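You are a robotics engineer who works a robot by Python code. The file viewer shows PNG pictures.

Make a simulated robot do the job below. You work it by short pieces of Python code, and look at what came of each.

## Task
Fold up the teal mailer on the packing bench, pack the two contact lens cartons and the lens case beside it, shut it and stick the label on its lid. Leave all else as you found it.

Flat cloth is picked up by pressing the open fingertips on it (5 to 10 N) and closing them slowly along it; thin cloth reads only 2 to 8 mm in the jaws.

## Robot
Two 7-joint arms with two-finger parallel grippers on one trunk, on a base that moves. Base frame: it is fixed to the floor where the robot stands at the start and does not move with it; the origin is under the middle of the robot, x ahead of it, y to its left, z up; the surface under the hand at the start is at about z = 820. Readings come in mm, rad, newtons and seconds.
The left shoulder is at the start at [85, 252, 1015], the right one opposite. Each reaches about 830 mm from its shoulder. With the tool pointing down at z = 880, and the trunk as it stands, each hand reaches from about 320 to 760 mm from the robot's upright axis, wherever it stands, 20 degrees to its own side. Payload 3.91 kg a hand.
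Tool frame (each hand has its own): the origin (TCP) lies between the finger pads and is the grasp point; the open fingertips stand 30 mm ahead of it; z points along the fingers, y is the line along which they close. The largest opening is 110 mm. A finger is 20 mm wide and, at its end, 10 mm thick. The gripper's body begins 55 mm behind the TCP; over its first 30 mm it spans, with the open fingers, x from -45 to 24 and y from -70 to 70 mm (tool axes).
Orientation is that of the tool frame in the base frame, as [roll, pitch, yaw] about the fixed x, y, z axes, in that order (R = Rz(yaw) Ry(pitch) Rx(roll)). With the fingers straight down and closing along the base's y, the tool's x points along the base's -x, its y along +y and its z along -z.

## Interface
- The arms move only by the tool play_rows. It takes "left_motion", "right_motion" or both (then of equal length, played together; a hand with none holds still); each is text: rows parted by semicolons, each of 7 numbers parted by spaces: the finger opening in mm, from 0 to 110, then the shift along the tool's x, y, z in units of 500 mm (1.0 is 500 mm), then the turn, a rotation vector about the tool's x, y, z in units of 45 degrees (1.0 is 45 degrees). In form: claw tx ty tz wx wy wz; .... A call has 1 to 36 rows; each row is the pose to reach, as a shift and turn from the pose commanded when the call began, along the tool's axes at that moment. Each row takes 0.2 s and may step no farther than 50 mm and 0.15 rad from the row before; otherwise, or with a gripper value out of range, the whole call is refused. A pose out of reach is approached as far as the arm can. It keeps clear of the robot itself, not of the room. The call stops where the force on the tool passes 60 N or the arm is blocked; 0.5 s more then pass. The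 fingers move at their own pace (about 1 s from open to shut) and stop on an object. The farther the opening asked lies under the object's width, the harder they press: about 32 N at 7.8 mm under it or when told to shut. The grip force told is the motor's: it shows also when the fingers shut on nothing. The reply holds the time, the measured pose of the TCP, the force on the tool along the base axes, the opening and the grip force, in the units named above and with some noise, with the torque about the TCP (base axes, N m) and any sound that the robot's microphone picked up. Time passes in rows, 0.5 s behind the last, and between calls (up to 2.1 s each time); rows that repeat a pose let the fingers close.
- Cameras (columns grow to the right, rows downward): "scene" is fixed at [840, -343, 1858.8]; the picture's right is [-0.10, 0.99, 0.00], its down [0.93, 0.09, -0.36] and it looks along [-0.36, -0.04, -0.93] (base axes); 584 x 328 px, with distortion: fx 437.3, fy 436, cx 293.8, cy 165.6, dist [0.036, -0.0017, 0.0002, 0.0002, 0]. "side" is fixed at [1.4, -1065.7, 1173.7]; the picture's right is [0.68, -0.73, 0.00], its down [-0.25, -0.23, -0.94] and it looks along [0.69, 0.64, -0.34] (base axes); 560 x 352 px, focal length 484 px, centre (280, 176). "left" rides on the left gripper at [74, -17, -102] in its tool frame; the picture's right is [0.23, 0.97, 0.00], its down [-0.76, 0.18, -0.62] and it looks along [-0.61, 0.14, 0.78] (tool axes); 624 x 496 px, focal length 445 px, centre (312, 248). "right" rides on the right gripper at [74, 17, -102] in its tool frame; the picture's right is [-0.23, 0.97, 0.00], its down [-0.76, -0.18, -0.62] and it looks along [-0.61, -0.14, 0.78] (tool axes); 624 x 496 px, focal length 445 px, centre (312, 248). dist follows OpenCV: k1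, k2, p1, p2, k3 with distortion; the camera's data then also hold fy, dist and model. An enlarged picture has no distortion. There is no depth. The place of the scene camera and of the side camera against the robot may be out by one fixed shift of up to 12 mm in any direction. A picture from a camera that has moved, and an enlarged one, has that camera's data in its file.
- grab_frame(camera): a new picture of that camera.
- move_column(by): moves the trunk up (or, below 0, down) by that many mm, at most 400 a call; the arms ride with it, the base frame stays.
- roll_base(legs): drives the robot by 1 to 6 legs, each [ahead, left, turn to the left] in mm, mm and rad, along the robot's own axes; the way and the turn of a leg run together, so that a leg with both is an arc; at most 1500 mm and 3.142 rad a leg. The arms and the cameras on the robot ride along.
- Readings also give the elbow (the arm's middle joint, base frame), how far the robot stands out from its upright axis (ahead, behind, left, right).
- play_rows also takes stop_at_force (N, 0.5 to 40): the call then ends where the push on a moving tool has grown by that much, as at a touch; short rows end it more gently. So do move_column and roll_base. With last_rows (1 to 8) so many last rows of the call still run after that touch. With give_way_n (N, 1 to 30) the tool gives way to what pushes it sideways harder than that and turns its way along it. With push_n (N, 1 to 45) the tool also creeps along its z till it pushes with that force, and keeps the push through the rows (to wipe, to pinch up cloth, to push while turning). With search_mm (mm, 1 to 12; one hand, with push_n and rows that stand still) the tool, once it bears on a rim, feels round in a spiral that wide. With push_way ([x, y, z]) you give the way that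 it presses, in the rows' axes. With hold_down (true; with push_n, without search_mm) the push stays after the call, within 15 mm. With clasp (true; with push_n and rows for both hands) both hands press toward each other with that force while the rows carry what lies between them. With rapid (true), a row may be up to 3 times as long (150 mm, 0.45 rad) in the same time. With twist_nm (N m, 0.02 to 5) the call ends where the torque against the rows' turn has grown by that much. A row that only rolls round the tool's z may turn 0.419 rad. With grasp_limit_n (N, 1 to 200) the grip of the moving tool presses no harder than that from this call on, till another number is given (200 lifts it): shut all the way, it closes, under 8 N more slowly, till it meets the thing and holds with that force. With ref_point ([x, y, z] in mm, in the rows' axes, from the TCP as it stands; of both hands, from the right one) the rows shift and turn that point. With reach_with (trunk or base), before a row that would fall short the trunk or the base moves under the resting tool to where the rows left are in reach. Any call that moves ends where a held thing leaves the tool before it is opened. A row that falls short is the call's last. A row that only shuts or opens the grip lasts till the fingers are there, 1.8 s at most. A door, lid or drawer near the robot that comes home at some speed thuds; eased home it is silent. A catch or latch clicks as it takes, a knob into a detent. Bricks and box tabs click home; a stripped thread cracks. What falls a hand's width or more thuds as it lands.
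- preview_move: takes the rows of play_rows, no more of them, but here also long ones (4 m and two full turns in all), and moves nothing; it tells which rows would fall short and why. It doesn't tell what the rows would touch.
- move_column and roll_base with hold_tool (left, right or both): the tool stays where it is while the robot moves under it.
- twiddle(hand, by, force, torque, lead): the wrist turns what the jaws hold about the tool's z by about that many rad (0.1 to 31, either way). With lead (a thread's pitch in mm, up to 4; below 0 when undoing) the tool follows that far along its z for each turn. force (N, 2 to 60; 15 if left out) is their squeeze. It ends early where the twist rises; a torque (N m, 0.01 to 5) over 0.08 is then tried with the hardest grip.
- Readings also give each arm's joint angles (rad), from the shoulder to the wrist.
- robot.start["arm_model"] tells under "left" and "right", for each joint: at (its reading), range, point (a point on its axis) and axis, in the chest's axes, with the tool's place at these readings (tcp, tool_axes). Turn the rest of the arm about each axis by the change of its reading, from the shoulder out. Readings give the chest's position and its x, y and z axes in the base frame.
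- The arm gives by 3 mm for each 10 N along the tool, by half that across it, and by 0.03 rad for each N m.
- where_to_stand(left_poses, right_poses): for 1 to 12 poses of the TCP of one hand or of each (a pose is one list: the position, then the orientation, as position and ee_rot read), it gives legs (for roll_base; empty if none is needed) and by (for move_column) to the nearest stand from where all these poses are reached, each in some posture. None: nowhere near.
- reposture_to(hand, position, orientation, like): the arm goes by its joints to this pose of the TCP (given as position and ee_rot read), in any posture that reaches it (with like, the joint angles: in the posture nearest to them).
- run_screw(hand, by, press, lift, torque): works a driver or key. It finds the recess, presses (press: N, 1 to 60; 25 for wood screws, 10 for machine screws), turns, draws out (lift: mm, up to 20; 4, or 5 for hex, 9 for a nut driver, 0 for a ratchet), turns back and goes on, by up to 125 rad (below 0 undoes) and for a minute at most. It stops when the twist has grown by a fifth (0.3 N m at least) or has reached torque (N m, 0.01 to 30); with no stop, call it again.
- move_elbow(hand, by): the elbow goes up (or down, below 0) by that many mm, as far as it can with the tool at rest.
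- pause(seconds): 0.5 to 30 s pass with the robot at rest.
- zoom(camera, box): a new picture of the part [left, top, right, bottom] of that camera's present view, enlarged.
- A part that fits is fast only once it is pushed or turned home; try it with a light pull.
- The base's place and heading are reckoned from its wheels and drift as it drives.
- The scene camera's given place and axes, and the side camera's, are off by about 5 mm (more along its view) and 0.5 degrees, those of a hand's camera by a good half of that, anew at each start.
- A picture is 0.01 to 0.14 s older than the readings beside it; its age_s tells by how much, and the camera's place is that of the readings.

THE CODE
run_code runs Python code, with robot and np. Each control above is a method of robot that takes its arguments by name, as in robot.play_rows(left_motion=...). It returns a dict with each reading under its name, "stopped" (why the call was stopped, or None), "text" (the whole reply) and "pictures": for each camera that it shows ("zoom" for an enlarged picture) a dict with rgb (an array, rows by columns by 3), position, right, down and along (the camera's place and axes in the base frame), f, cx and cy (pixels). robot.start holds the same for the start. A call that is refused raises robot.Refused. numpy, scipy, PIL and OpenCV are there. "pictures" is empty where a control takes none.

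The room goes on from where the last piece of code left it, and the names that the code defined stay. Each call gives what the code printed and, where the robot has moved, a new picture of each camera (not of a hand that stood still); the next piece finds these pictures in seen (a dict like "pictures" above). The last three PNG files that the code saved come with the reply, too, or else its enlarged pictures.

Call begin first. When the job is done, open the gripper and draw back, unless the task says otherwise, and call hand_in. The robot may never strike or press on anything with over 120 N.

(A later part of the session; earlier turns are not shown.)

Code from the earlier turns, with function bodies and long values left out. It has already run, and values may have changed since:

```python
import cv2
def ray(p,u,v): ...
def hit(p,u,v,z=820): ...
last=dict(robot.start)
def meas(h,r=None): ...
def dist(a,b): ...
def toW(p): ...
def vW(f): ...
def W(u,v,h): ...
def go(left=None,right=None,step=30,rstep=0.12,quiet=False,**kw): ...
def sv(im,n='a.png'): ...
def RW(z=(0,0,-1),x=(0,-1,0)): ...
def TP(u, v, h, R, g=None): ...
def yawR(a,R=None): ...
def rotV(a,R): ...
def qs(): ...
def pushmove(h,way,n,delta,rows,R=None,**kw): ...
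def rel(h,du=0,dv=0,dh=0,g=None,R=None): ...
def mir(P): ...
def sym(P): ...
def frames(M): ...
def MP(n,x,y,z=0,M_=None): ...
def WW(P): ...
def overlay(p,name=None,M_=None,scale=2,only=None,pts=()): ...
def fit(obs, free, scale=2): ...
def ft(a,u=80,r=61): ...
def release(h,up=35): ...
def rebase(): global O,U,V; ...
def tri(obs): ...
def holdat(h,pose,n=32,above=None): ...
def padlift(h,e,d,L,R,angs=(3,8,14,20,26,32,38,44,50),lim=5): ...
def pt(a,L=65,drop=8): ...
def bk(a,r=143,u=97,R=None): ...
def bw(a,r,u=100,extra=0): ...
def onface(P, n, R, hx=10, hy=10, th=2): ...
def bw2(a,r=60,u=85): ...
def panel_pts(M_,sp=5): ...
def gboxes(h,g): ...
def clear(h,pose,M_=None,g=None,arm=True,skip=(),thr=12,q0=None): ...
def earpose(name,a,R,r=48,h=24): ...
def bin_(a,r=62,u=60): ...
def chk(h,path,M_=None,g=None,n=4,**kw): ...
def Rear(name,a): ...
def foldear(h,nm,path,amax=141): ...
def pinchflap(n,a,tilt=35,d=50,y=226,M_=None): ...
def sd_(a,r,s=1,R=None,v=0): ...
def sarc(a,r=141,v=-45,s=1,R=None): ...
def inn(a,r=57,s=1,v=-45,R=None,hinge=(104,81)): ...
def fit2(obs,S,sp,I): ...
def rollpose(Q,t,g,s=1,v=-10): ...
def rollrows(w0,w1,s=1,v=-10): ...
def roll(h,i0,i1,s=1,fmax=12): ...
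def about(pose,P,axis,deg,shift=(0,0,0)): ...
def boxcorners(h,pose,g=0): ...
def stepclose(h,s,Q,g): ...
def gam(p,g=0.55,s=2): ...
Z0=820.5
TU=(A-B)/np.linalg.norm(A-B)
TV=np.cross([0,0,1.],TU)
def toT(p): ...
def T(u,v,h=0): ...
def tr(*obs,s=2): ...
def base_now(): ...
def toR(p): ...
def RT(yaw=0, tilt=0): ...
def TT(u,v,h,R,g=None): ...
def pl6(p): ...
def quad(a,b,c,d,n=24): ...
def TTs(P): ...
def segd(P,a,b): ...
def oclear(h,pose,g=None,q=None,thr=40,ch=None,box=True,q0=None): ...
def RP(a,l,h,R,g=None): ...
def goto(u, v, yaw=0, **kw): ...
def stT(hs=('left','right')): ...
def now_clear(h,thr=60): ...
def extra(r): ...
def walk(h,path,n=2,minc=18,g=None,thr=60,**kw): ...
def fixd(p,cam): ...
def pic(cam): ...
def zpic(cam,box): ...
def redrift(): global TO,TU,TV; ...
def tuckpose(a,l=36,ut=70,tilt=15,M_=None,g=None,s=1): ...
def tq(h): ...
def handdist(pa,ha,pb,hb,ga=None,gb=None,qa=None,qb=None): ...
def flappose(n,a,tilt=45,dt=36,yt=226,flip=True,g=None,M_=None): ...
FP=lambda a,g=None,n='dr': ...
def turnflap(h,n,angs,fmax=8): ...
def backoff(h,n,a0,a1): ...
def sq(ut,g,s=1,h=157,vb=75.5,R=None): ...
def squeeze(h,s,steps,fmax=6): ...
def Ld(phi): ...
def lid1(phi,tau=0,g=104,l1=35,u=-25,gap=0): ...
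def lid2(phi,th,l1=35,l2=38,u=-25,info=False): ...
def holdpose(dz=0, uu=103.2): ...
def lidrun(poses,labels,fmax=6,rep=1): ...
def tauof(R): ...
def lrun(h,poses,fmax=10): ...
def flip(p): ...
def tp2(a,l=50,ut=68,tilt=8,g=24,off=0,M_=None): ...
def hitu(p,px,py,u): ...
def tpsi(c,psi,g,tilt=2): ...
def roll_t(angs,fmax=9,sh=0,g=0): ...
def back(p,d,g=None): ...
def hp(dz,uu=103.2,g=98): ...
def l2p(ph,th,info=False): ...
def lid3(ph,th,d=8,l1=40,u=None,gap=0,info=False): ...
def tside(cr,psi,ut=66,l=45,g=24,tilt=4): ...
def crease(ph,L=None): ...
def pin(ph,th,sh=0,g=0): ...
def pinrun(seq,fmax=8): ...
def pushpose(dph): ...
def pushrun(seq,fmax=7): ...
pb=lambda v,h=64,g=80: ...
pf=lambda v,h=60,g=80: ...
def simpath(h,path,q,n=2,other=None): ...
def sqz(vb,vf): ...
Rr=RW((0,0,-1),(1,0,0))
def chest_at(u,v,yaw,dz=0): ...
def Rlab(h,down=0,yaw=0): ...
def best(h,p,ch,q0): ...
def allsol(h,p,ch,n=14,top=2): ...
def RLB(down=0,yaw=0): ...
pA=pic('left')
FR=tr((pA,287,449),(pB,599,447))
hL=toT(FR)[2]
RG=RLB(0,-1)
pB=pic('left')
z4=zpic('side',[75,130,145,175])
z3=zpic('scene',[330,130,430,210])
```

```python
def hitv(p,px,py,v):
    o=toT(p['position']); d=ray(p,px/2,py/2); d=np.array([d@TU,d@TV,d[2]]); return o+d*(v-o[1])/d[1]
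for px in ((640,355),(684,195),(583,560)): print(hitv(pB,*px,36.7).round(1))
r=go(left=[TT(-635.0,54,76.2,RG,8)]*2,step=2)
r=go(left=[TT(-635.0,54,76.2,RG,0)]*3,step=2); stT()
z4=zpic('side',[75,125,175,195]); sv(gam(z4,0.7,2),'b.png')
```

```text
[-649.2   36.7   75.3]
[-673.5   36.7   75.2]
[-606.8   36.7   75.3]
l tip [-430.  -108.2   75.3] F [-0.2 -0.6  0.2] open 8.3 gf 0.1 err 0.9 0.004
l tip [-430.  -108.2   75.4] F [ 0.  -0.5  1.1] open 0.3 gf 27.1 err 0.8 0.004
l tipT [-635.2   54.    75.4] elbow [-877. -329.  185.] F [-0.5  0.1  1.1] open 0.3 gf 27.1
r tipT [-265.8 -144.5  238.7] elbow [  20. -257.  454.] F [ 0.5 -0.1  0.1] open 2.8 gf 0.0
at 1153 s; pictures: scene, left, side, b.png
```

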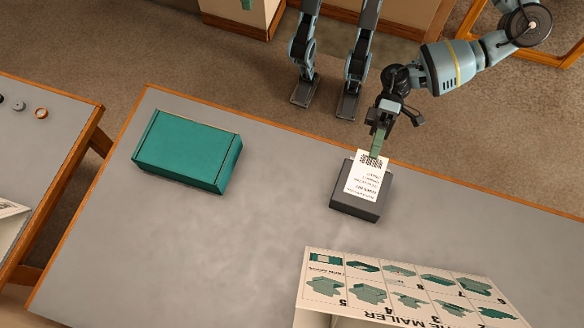

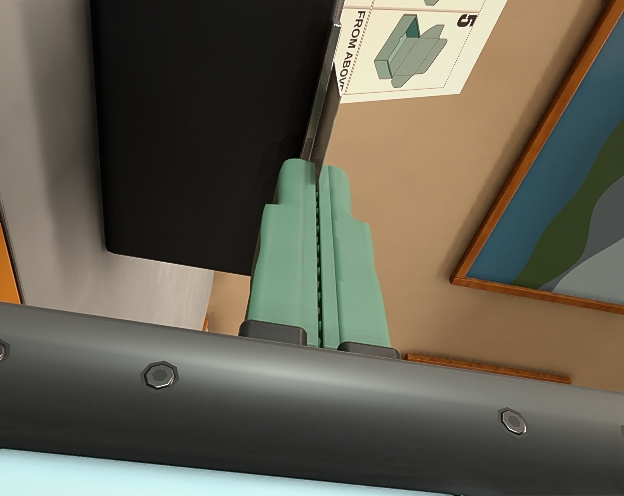

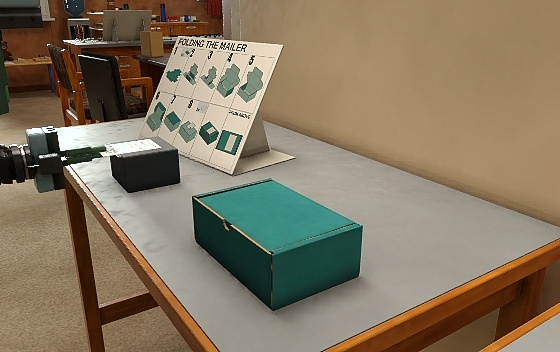

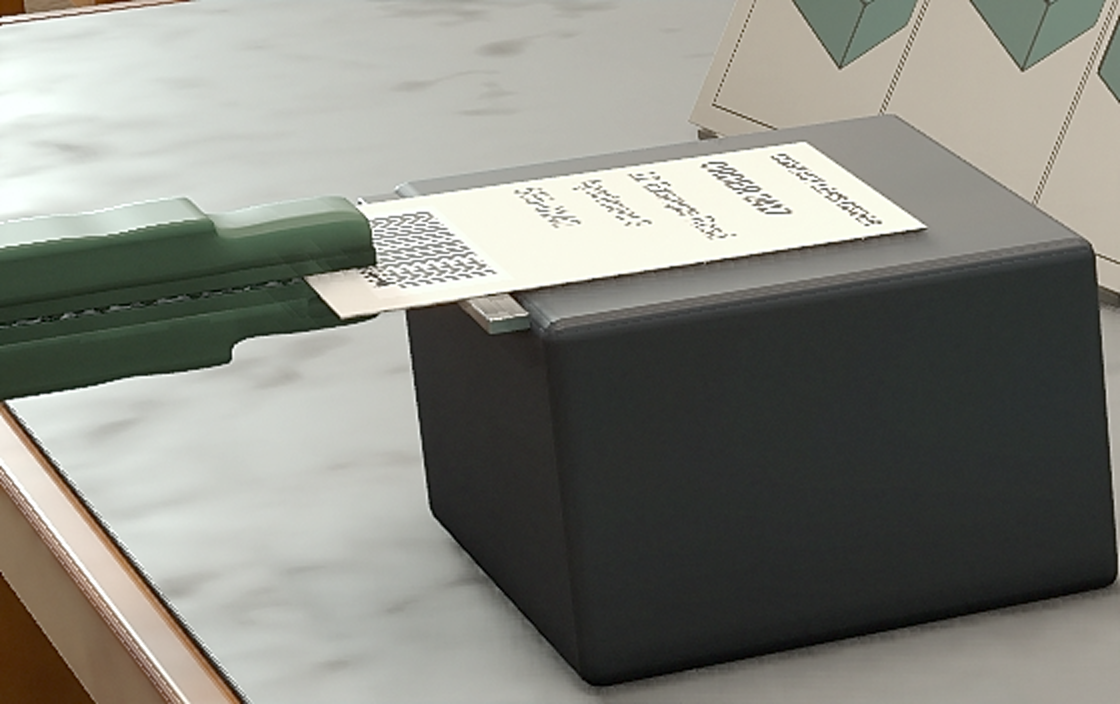

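```python
for dv,dh in ((2,1),(5,2.5),(9,5),(15,9)):
    p=TT(-635.0,54-dv,76.2+dh,RG,0); r=go(left=[p]*3,step=3,quiet=True); print(dv,dh,toT(meas('left')[0]).round(1),np.round(vW(last['left_force']),1),last['left_opening'],last['left_finger_force'])
    if r['stopped'] or np.linalg.norm(last['left_force'])>8: break
z4=zpic('side',[75,125,175,195]); sv(gam(z4,0.7,2),'b.png')
z3=zpic('scene',[320,130,430,230]); sv(gam(z3,0.7,2),'c.png')
```

```text
2 1 [-635.5   21.4   77.6] [ 0.1 -1.2  0.8] 0.3 27.2
5 2.5 [-635.8   18.1   78.7] [ 0.3  0.1 -0.2] 0.3 27.1
9 5 [-636.4   15.1   81.8] [-0.  -0.3 -0.6] 0.3 27.6
15 9 [-635.9    8.8   84.7] [-0.8  0.3  0.1] 0.3 27.6
at 1157 s; pictures: scene, left, side, b.png, c.png
```

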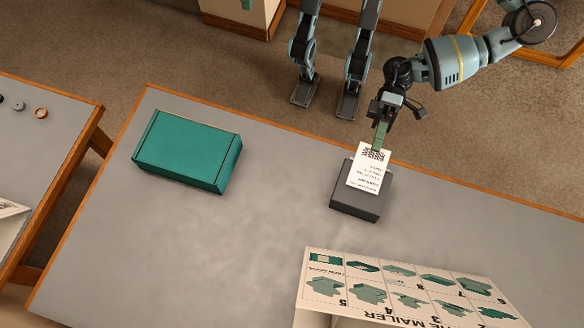

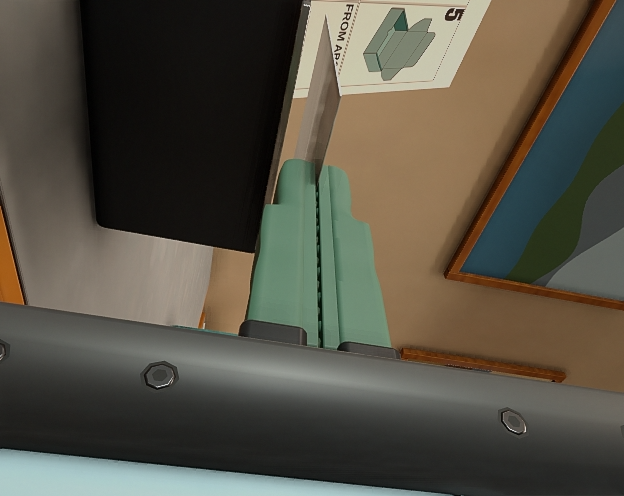

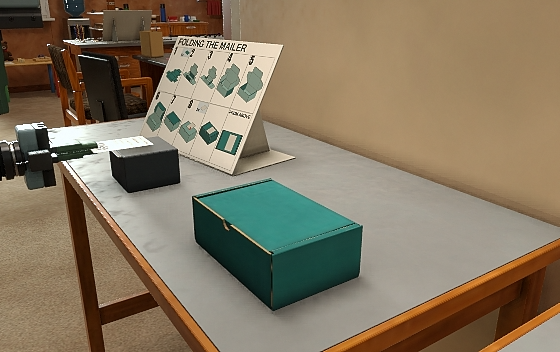

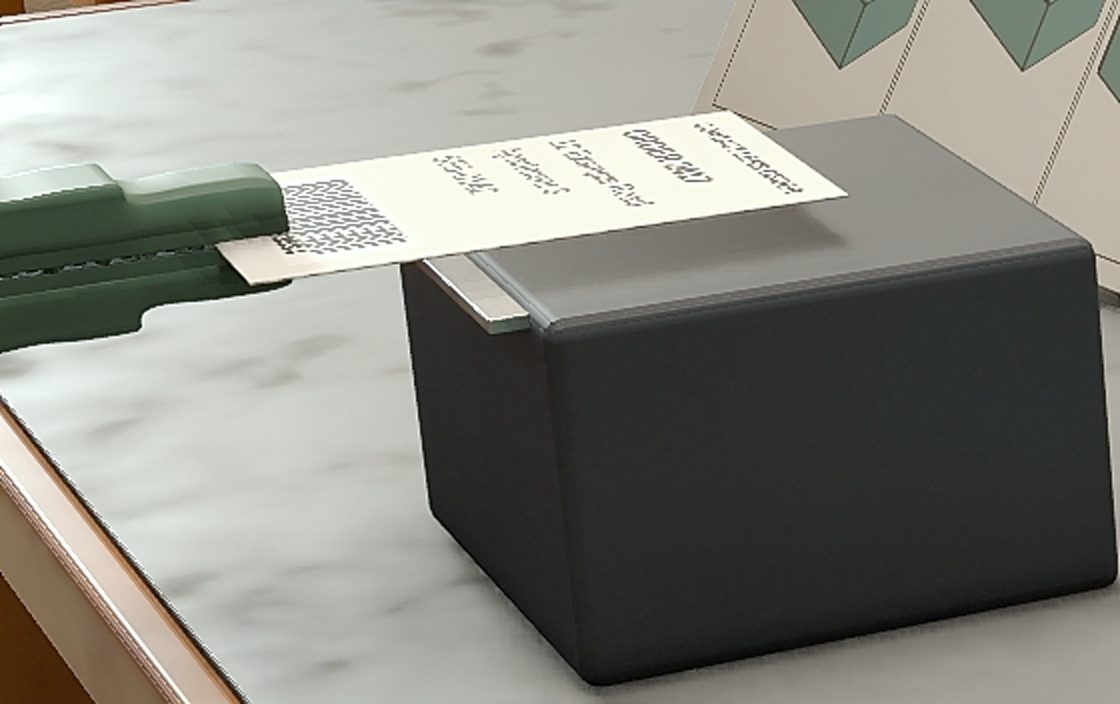

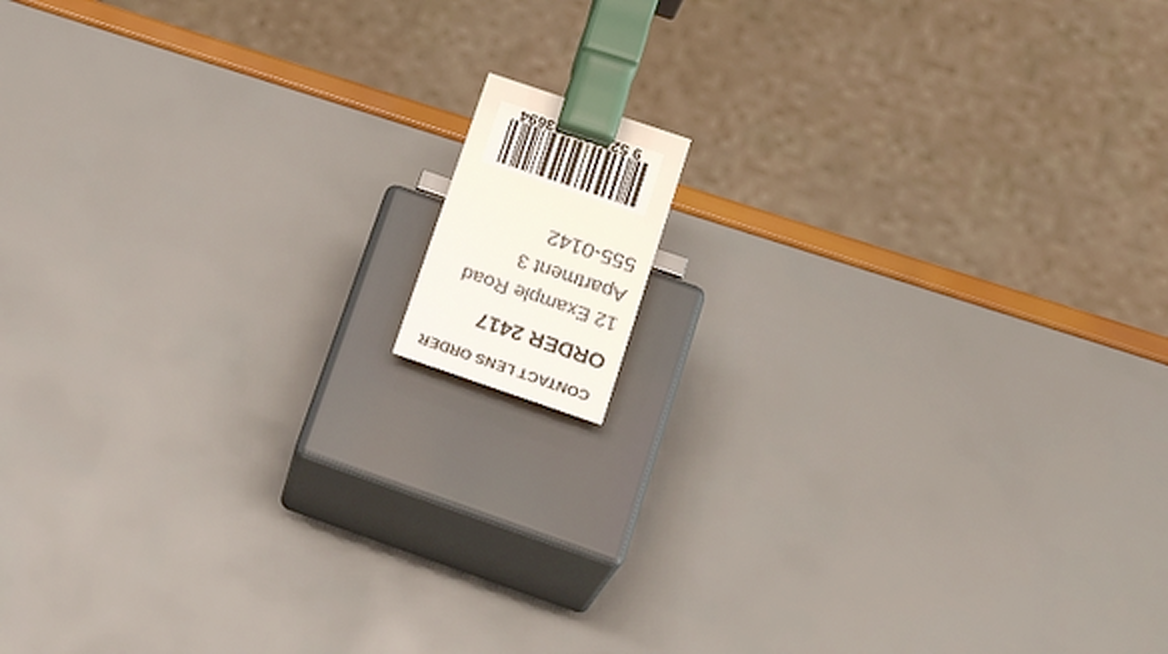

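```python
r=go(left=[TT(-630,20,110,RG,0),TT(-560,-10,160,RG,0)],step=12); stT(); qs()
qL=np.array(last['left_joint angles']); qR=np.array(last['right_joint angles'])
Rpr=rotV(10,Rr)
for stand in ((-130,-390,0),(-160,-400,0),(-200,-400,0),(-100,-380,8),(-130,-410,5)):
    ch=chest_at(*stand); print(stand,'L',best('left',TT(-185,122,93,RLB(9)),ch,qL),'| back',best('left',TT(-185,60,110,RLB(9)),ch,qL)); print('     R',best('right',TT(-185,205,79,Rpr),ch,qR),'| up',best('right',TT(-170,205,130,Rpr),ch,qR))
```

```text
l tip [-355.5 -171.2  158.9] F [0.3 0.5 0.2] open 0.3 gf 27.2 err 1.5 0.006
l tipT [-561.1   -9.5  158.9] elbow [-859. -309.  193.] F [ 0.4 -0.4  0.2] open 0.3 gf 27.2
r tipT [-265.8 -144.5  238.7] elbow [  20. -257.  454.] F [0.4 1.2 0.1] open 2.8 gf 0.1
l [1.426, 0.766, -1.515, 2.157, -0.55, -1.381, 0.059] elbow [-652. -473.  193.]
r [2.449, 0.616, -1.721, 1.915, -1.196, 1.553, 2.635] elbow [ 227. -415.  454.]
(-130, -390, 0) L [ 1.3   0.42 -1.59  2.1  -0.56 -1.67 -0.04] m0.34 elb[-494.  -90.  131.] | back [ 1.26  0.4  -1.65  2.27 -0.65 -1.85 -0.12] m0.16 elb[-487. -100.  117.]
     R [ 2.03 -0.03 -1.78  0.93 -1.31  1.28  2.49] m0.37 elb[ 82.   1. 338.] | up [ 2.12  0.03 -1.75  0.99 -1.27  1.34  2.51] m0.43 elb[ 99.   2. 367.]
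(-160, -400, 0) L [ 1.32  0.33 -1.58  2.01 -0.54 -1.67 -0.05] m0.34 elb[-494.  -91.  128.] | back [ 1.27  0.31 -1.63  2.18 -0.62 -1.85 -0.12] m0.16 elb[-487. -100.  115.]
     R [ 2.04  0.04 -1.78  0.96 -1.31  1.28  2.46] m0.44 elb[ 74.  -7. 338.] | up [ 2.12  0.09 -1.75  1.01 -1.27  1.35  2.46] m0.49 elb[ 91.  -8. 367.]
(-200, -400, 0) L [ 1.32  0.21 -1.58  1.91 -0.54 -1.69 -0.06] m0.32 elb[-493.  -85.  123.] | back [ 1.27  0.18 -1.63  2.08 -0.62 -1.87 -0.13] m0.14 elb[-485.  -95.  111.]
     R [ 2.05  0.16 -1.79  1.07 -1.32  1.27  2.45] m0.55 elb[ 73.  -7. 342.] | up [ 2.13  0.2  -1.76  1.12 -1.28  1.34  2.45] m0.55 elb[ 88. -10. 370.]
(-100, -380, 8) L [ 1.32  0.39 -1.61  2.08 -0.54 -1.55 -0.05] m0.43 elb[-492. -126.  133.] | back [ 1.28  0.4  -1.66  2.27 -0.62 -1.72 -0.13] m0.25 elb[-492. -138.  120.]
     R [ 2.07  0.15 -1.81  1.15 -1.34  1.23  2.68] m0.32 elb[113.  47. 348.] | up [ 2.15  0.2  -1.78  1.21 -1.3   1.3   2.68] m0.32 elb[131.  45. 376.]
(-130, -410, 5) L [ 1.34  0.34 -1.58  1.98 -0.51 -1.55 -0.04] m0.46 elb[-492. -126.  135.] | back [ 1.3   0.34 -1.63  2.17 -0.58 -1.73 -0.11] m0.28 elb[-492. -137.  123.]
     R [ 2.04  0.08 -1.79  0.96 -1.32  1.27  2.5 ] m0.49 elb[ 83.   4. 339.] | up [ 2.12  0.14 -1.76  1.02 -1.28  1.34  2.51] m0.49 elb[101.   3. 368.]
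at 1159 s; pictures: scene, left, side
```

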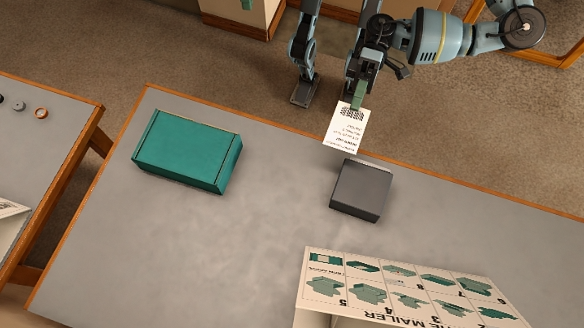

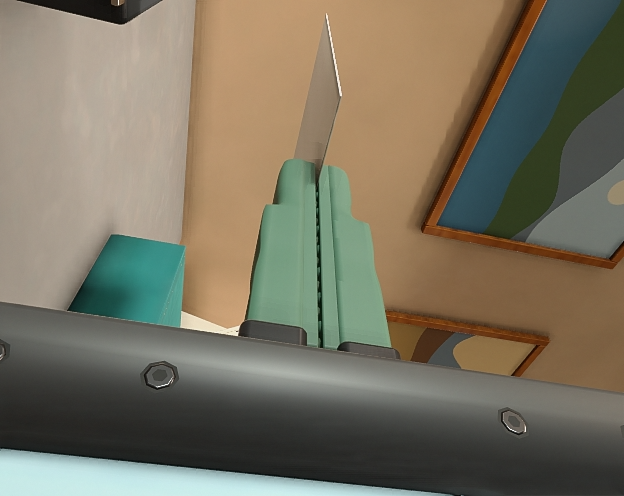

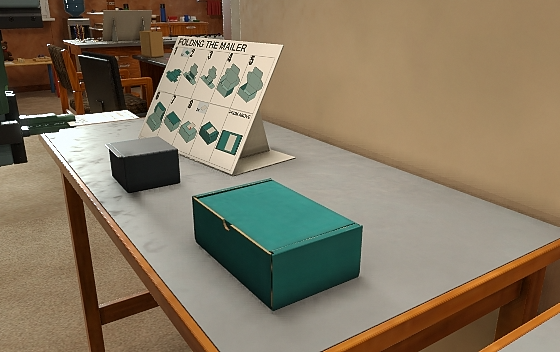

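```python
r=goto(-130,-405,5); stT()
r=go(right=[TP(110,10,215,rotV(5,Rr),3)],step=20)
pr=pic('right'); pl=pic('left'); overlay(pr,'a.png',only=['spr','spl','lid','Sr']); overlay(pl,'b.png',only=['spl','lid','F','Sl'])
```

```text
None [] base T [-124. -408.    0.] yaw 5.0 t 1163.1
l tipT [-336.6  150.6  158.4] elbow [-608. -174.  194.] F [-0.4 -0.1 -0.4] open 0.3 gf 27.5
r tipT [-31.2  42.3 239. ] elbow [265. -52. 454.] F [-0.5  0.2 -0.4] open 2.8 gf 0.0
r tip [108.9   8.2 216.5] F [-0.7  0.2 -0.1] open 2.8 gf 0.2 err 2.5 0.007
at 1165 s; pictures: scene, right, left, side, a.png, b.png
```

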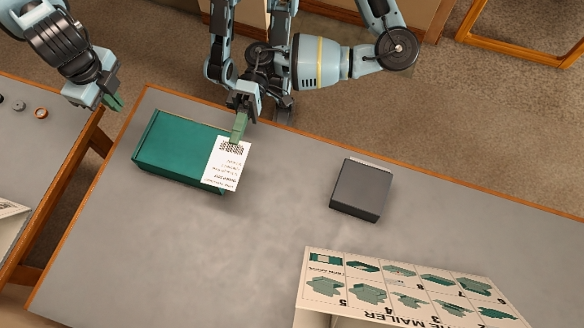

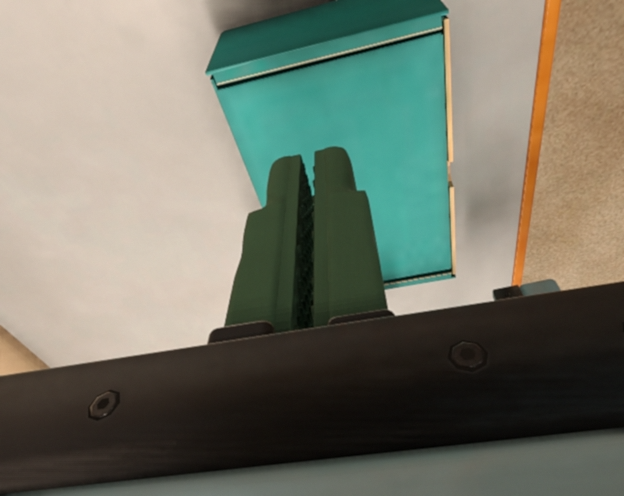

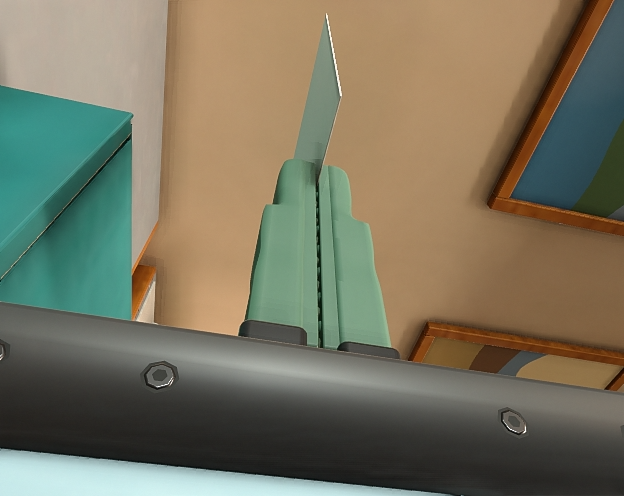

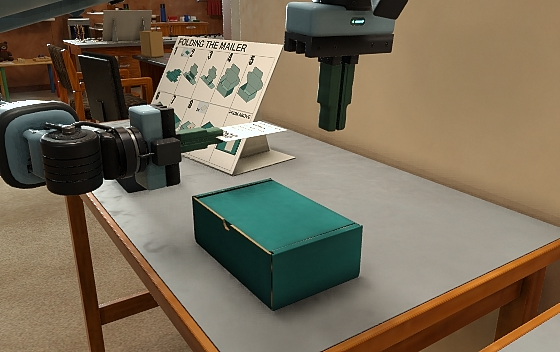

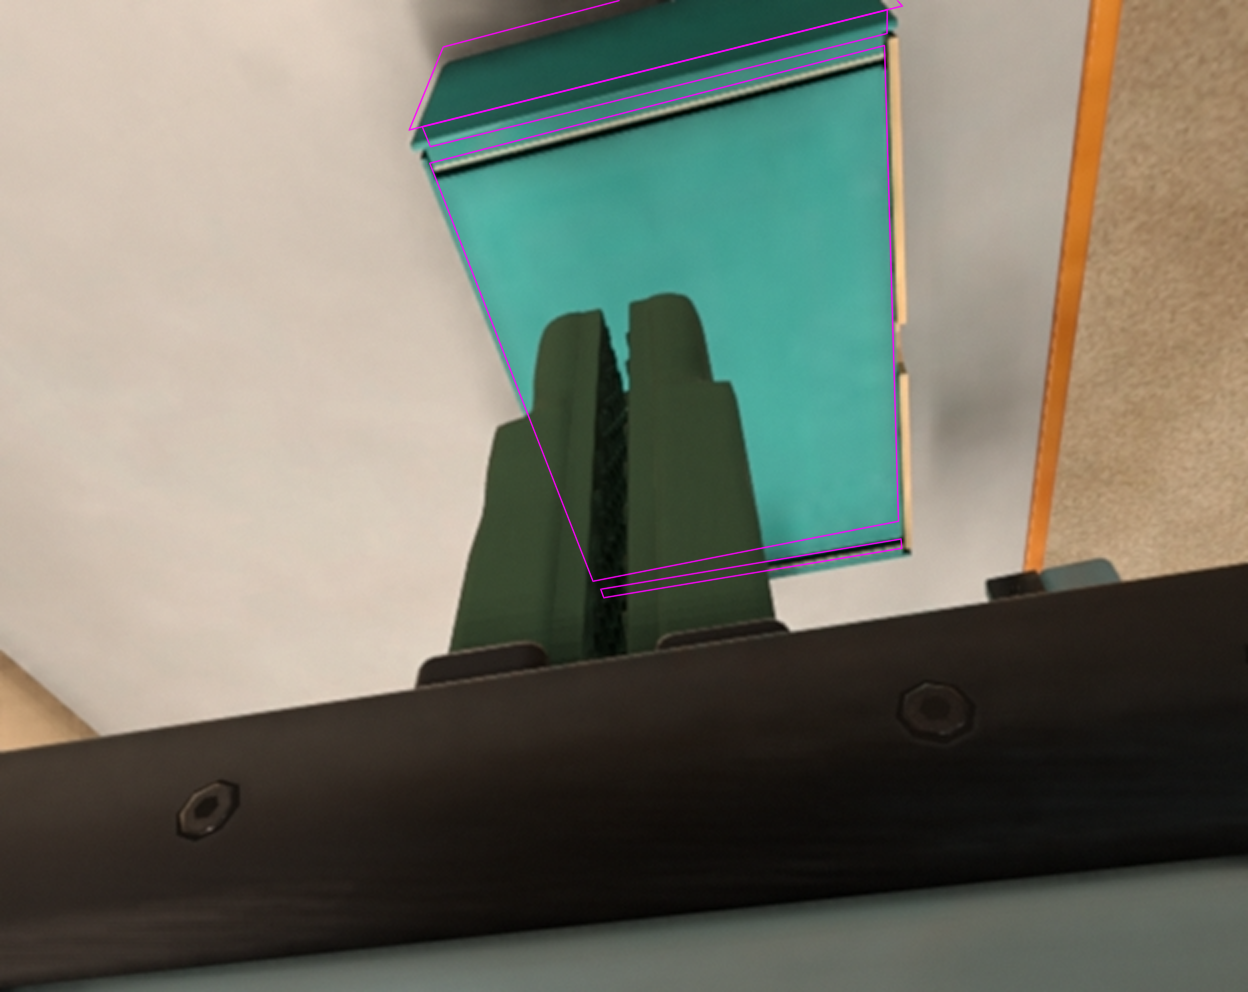

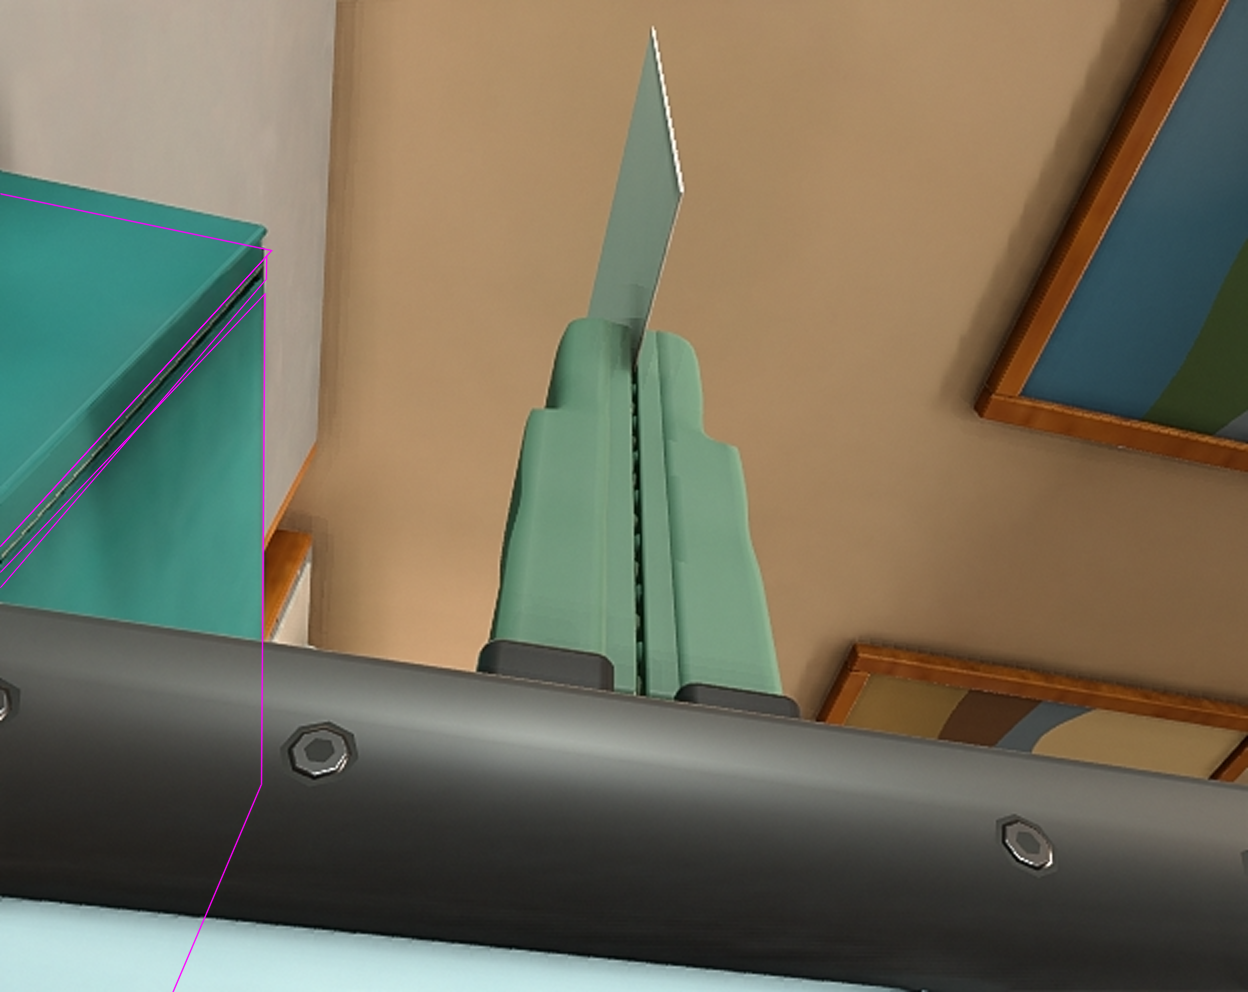

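```python
fit([(pr,'Sr',185.5,71,413,144),(pr,'Sr',185.5,-70.5,897,22),(pr,'Sr',109,71,445,64),(pr,'Sl',-185.5,-70.5,909,553),(pr,'F',-10,-143.5,904,373),(pr,'F',10,-143.5,900,322),(pl,'Sl',-185.5,71,263,228)],['u','v','yaw']); redrift()
def labpose(eu=20,ev=57.5,eh=77.7,t=7.5,yaw=0,g=0):
    tt=np.radians(t); z=(0,np.cos(tt),-np.sin(tt)); R=yawR(yaw,RW(z,(-1,0,0)))
    return (W(eu,ev,eh)-127.7*R[:,2],R,g)
print(dist(labpose()[:2],(labpose()[0],RLB(7.5))))
path=[labpose(-40,57,150,3),labpose(20,57.5,120,7.5),labpose(20,57.5,88,7.5)]
q1=simpath('left',path,np.array(last['left_joint angles']),n=1)
print([handdist(p,'left',meas('right'),'right',0,3,q1,np.array(last['right_joint angles'])) for p in path])
r=go(left=path,step=12); qs()
pc=zpic('scene',[120,95,260,205]); sv(gam(pc,0.7,2),'a.png')
ps=zpic('side',[180,150,380,320]); sv(gam(ps,0.6,2),'c.png')
```

```text
{'u': -4.9, 'v': 0.0, 'yaw': 0.4} res 7.6
(np.float64(0.0), 0.005974239913655326)
l [-40. -41. 155.] [ 1.41  0.56 -1.55  2.2  -0.53 -1.53 -0.05] []
l [ 20. -39. 133.] [ 1.39  0.37 -1.55  2.08 -0.48 -1.6  -0.09] []
l [ 20. -39. 101.] [ 1.35  0.37 -1.59  2.01 -0.53 -1.56 -0.04] [(15, 'finB', 'box')]
[148, 110, 133]
l tip [ 20.  -40.3 102.3] F [ 0.7 -0.1 -0.4] open 0.3 gf 27.4 err 1.9 0.003
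l [1.349, 0.368, -1.583, 2.019, -0.529, -1.559, -0.042] elbow [-289. -284.  137.]
r [2.311, 0.346, -1.742, 1.328, -1.237, 1.503, 2.625] elbow [ 386. -170.  423.]
at 1169 s; pictures: scene, left, side, a.png, c.png
```

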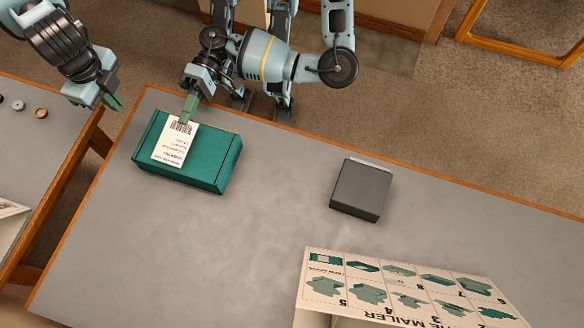

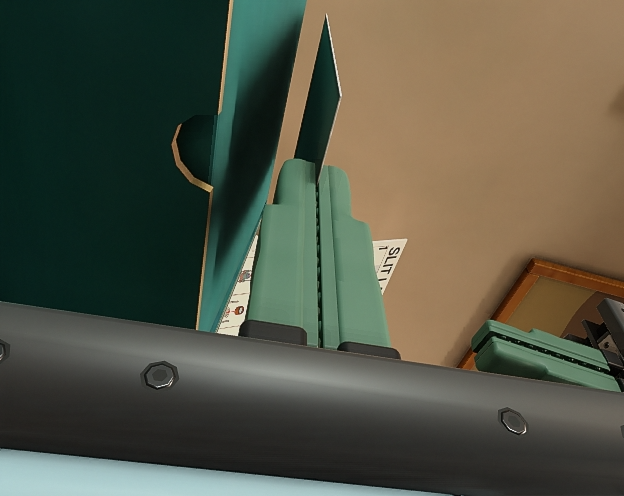

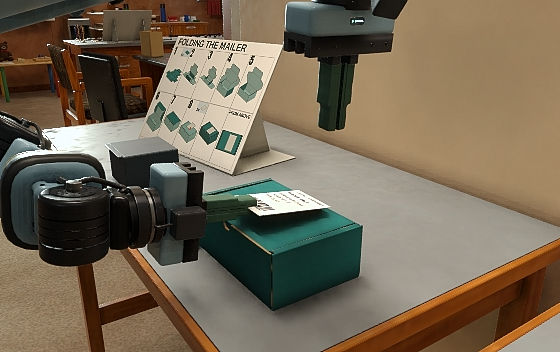

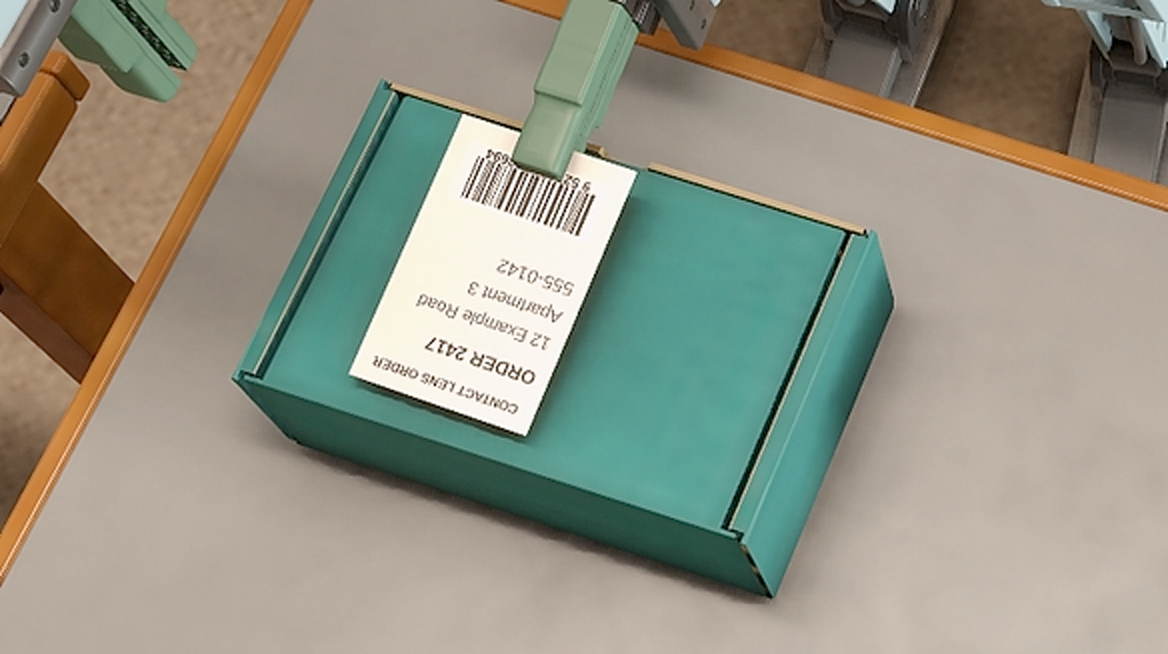

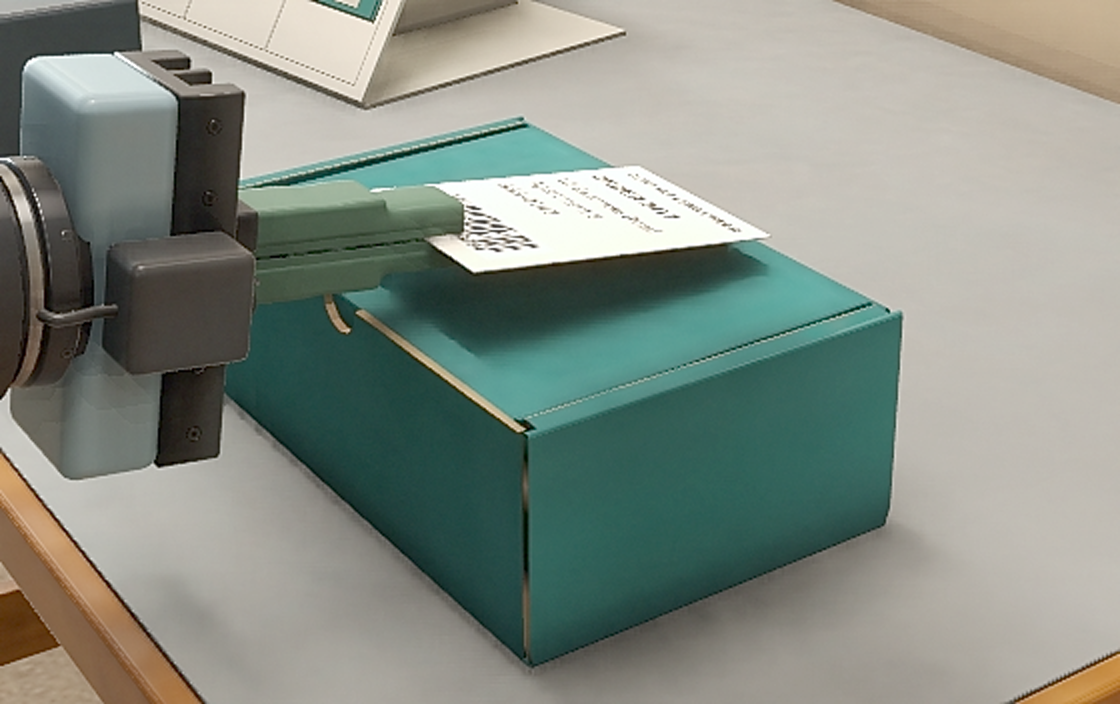

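```python
BX=[toW(tr((pc,*a),(ps,*b))) for a,b in (((233,379),(902,313)),((383,80),(530,436)),((876,231),(196,191)),((745,540),(524,118)))]
BX=np.array(BX); print(BX.round(1)); bc=BX.mean(0); eu=(BX[0]+BX[1]-BX[2]-BX[3]); byaw=np.degrees(np.arctan2(eu[1],eu[0])); print('centre',bc.round(1),'yaw',round(byaw,2))
def labmeas(pc,ps,sc,sd):
    L=np.array([toW(tr((pc,*a),(ps,*b))) for a,b in zip(sc,sd)])-[bc[0],bc[1],bc[2]-78.3]
    print(L.round(1).tolist()); e=L[0]-L[1]; f=L[0]-L[2]
    print('far edge centre',((L[0]+L[1])/2).round(1),'yaw',round(np.degrees(np.arctan2(e[1],e[0]))-byaw,2),round(np.degrees(np.arctan2(-f[0],f[1]))-byaw,2),'roll',round(np.degrees(np.arctan2(e[2],e[0])),2),'tilt',round(np.degrees(np.arctan2(-f[2],f[1])),2))
labmeas(pc,ps,[(349,374),(527,436),(462,113)],[(770,236),(637,166),(475,273)])
pm,Rm=meas('left'); print('by the hand',toW(pm+127.7*Rm[:,2]).round(1),vW(Rm[:,2]).round(3),vW(Rm[:,0]).round(3))
```

```text
[[ 107.3   75.    76.6]
 [ 110.   -66.4   76.8]
 [-110.   -69.9   76.8]
 [-111.    70.8   77. ]]
centre [-0.9  2.4 76.8] yaw 1.0
[[59.7, 58.4, 90.4], [-17.1, 59.1, 90.0], [60.2, -55.2, 105.3]]
far edge centre [21.3 58.8 90.2] yaw -1.51 -0.74 roll 0.3 tilt 7.49
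by the hand [20.  56.5 89.2] [-0.     0.991 -0.134] [-1.     0.     0.001]
at 1169 s; pictures: none, as the robot has not moved
```

```python
EU,EV,YW=18.3,55.9,1.0
r=go(left=[labpose(EU,EV,84,7.5,YW),labpose(EU,EV,79,7.5,YW)],step=2)
pm,Rm=meas('left'); print('by the hand',toW(pm+127.7*Rm[:,2]).round(1))
pc=zpic('scene',[120,95,260,205]); sv(gam(pc,0.7,2),'a.png')
ps=zpic('side',[180,150,380,320]); sv(gam(ps,0.6,2),'b.png')
ps2=zpic('side',[275,180,345,225]); sv(gam(ps2,0.6,2),'c.png')
```

```text
l tip [ 19.4 -40.9  92.2] F [ 0.  -0.7  0.8] open 0.3 gf 26.9 err 0.8 0.003
by the hand [17.7 55.9 79.1]
at 1171 s; pictures: scene, left, side, a.png, b.png, c.png
```

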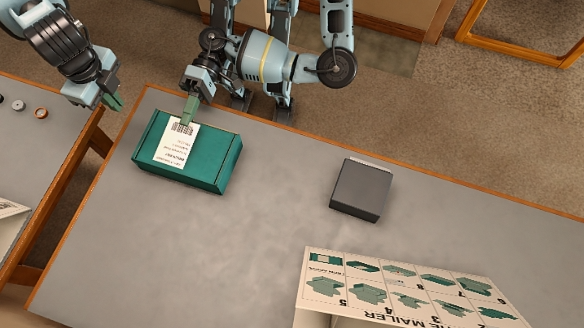

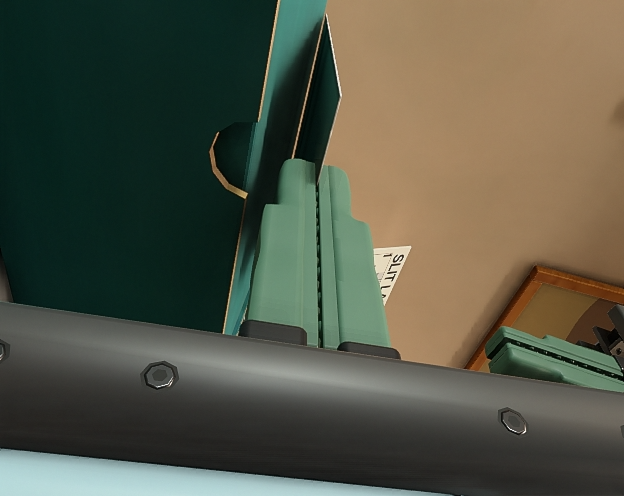

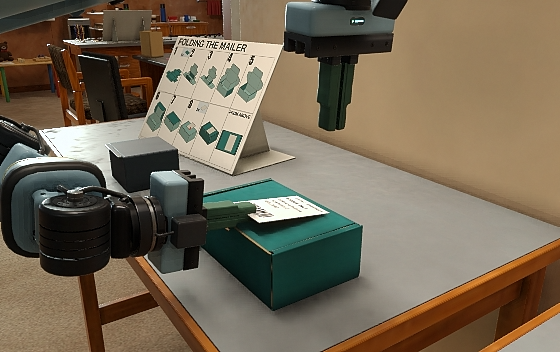

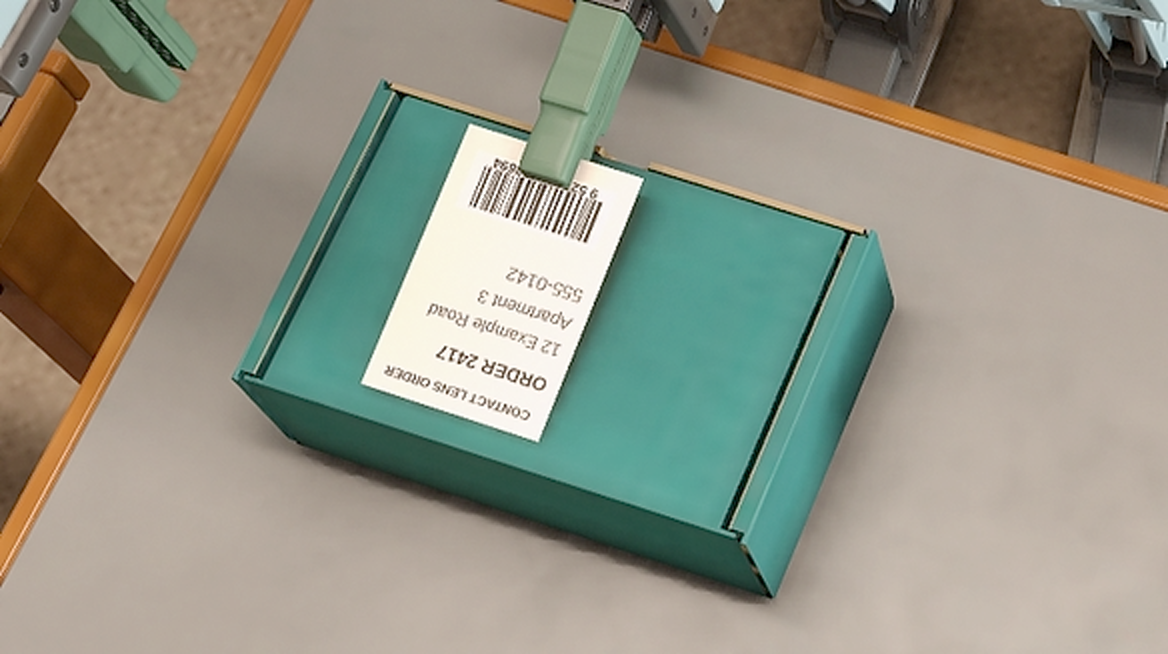

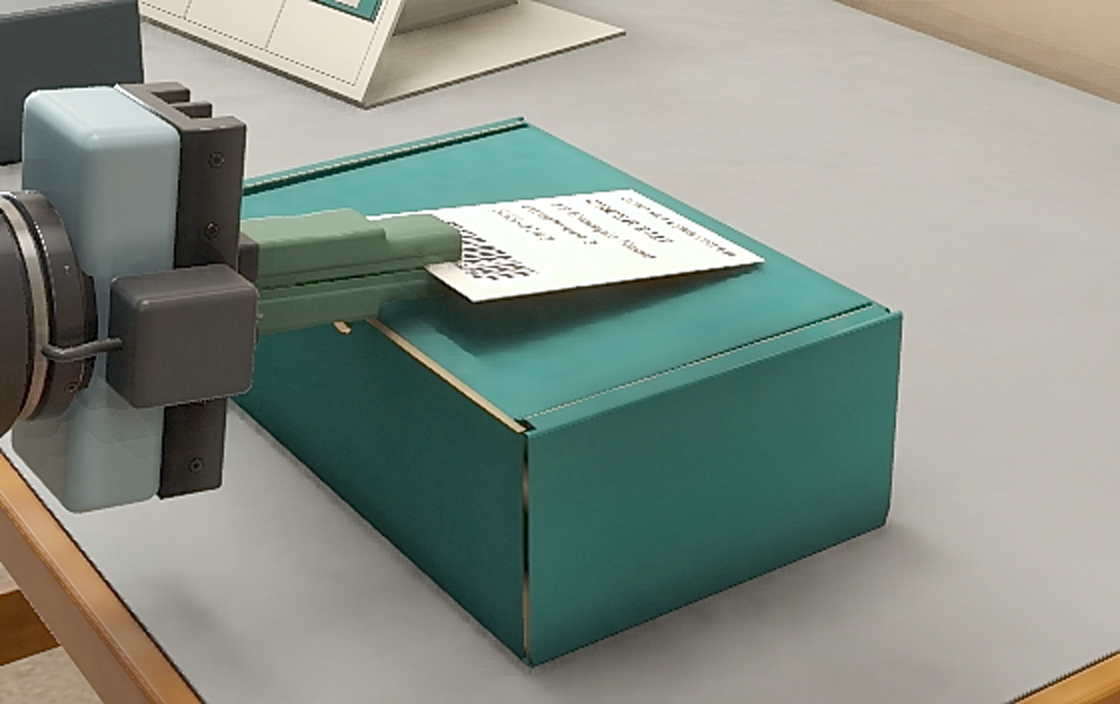

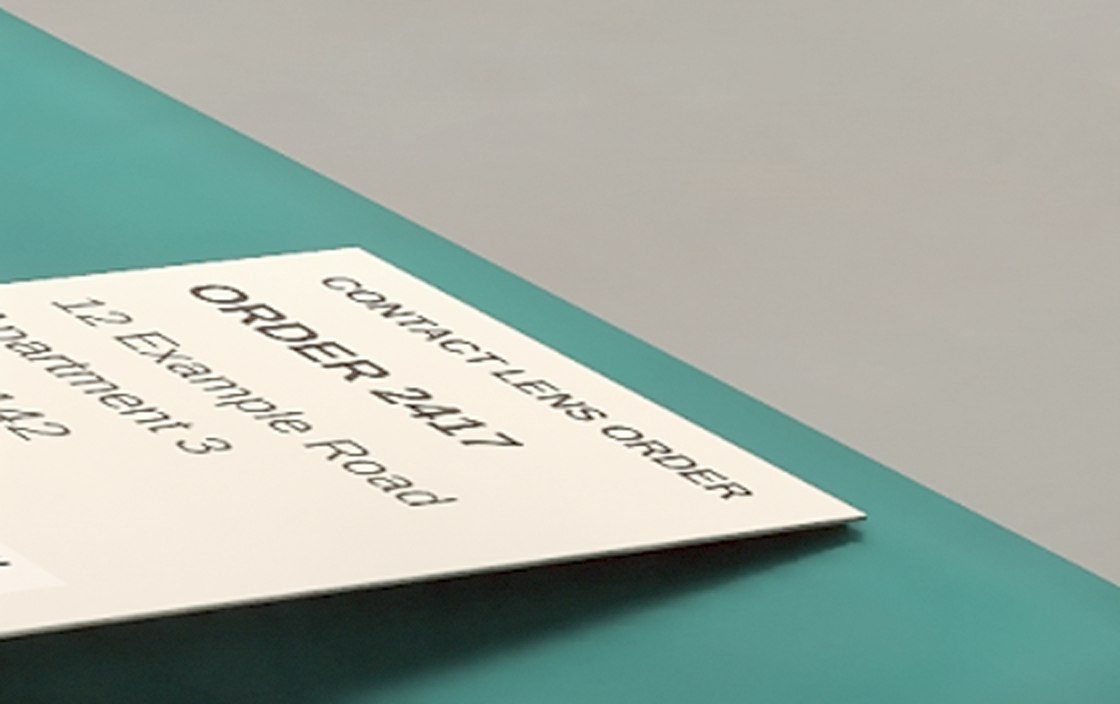

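```python
labmeas(pc,ps,[(361,383),(539,441),(469,124)],[(764,261),(631,190),(472,302)])
Hs=cv2.getPerspectiveTransform(np.float32([(233,379),(383,80),(876,231),(745,540)]),np.float32([[110,70.6],[110,-70.2],[-110,-70.2],[-110,70.6]]))
print(cv2.perspectiveTransform(np.float32([[(361,383),(539,441),(500,455),(500,457)]]),Hs)[0].round(1))
r=go(left=[labpose(EU,EV,77,7.5,YW)]*2,step=1)
pm,Rm=meas('left'); print('by the hand',toW(pm+127.7*Rm[:,2]).round(1))
ps2=zpic('side',[275,180,345,225]); sv(gam(ps2,0.6,2),'c.png')
pl=zpic('left',[250,0,400,190]); sv(gam(pl,0.6,1.5),'b.png')
```

```text
[[57.9, 57.8, 80.9], [-18.6, 57.2, 80.6], [59.7, -55.6, 95.8]]
far edge centre [19.6 57.5 80.8] yaw -0.6 -0.08 roll 0.23 tilt 7.46
[[ 61.1  56.4]
 [-16.3  57.3]
 [ -4.   67.5]
 [ -4.4  68.3]]
l tip [ 18.8 -40.5  90.1] F [-0.3 -1.   1.2] open 0.3 gf 27.3 err 1.3 0.002
by the hand [17.  56.3 77.3]
at 1171 s; pictures: scene, side, c.png, b.png
```

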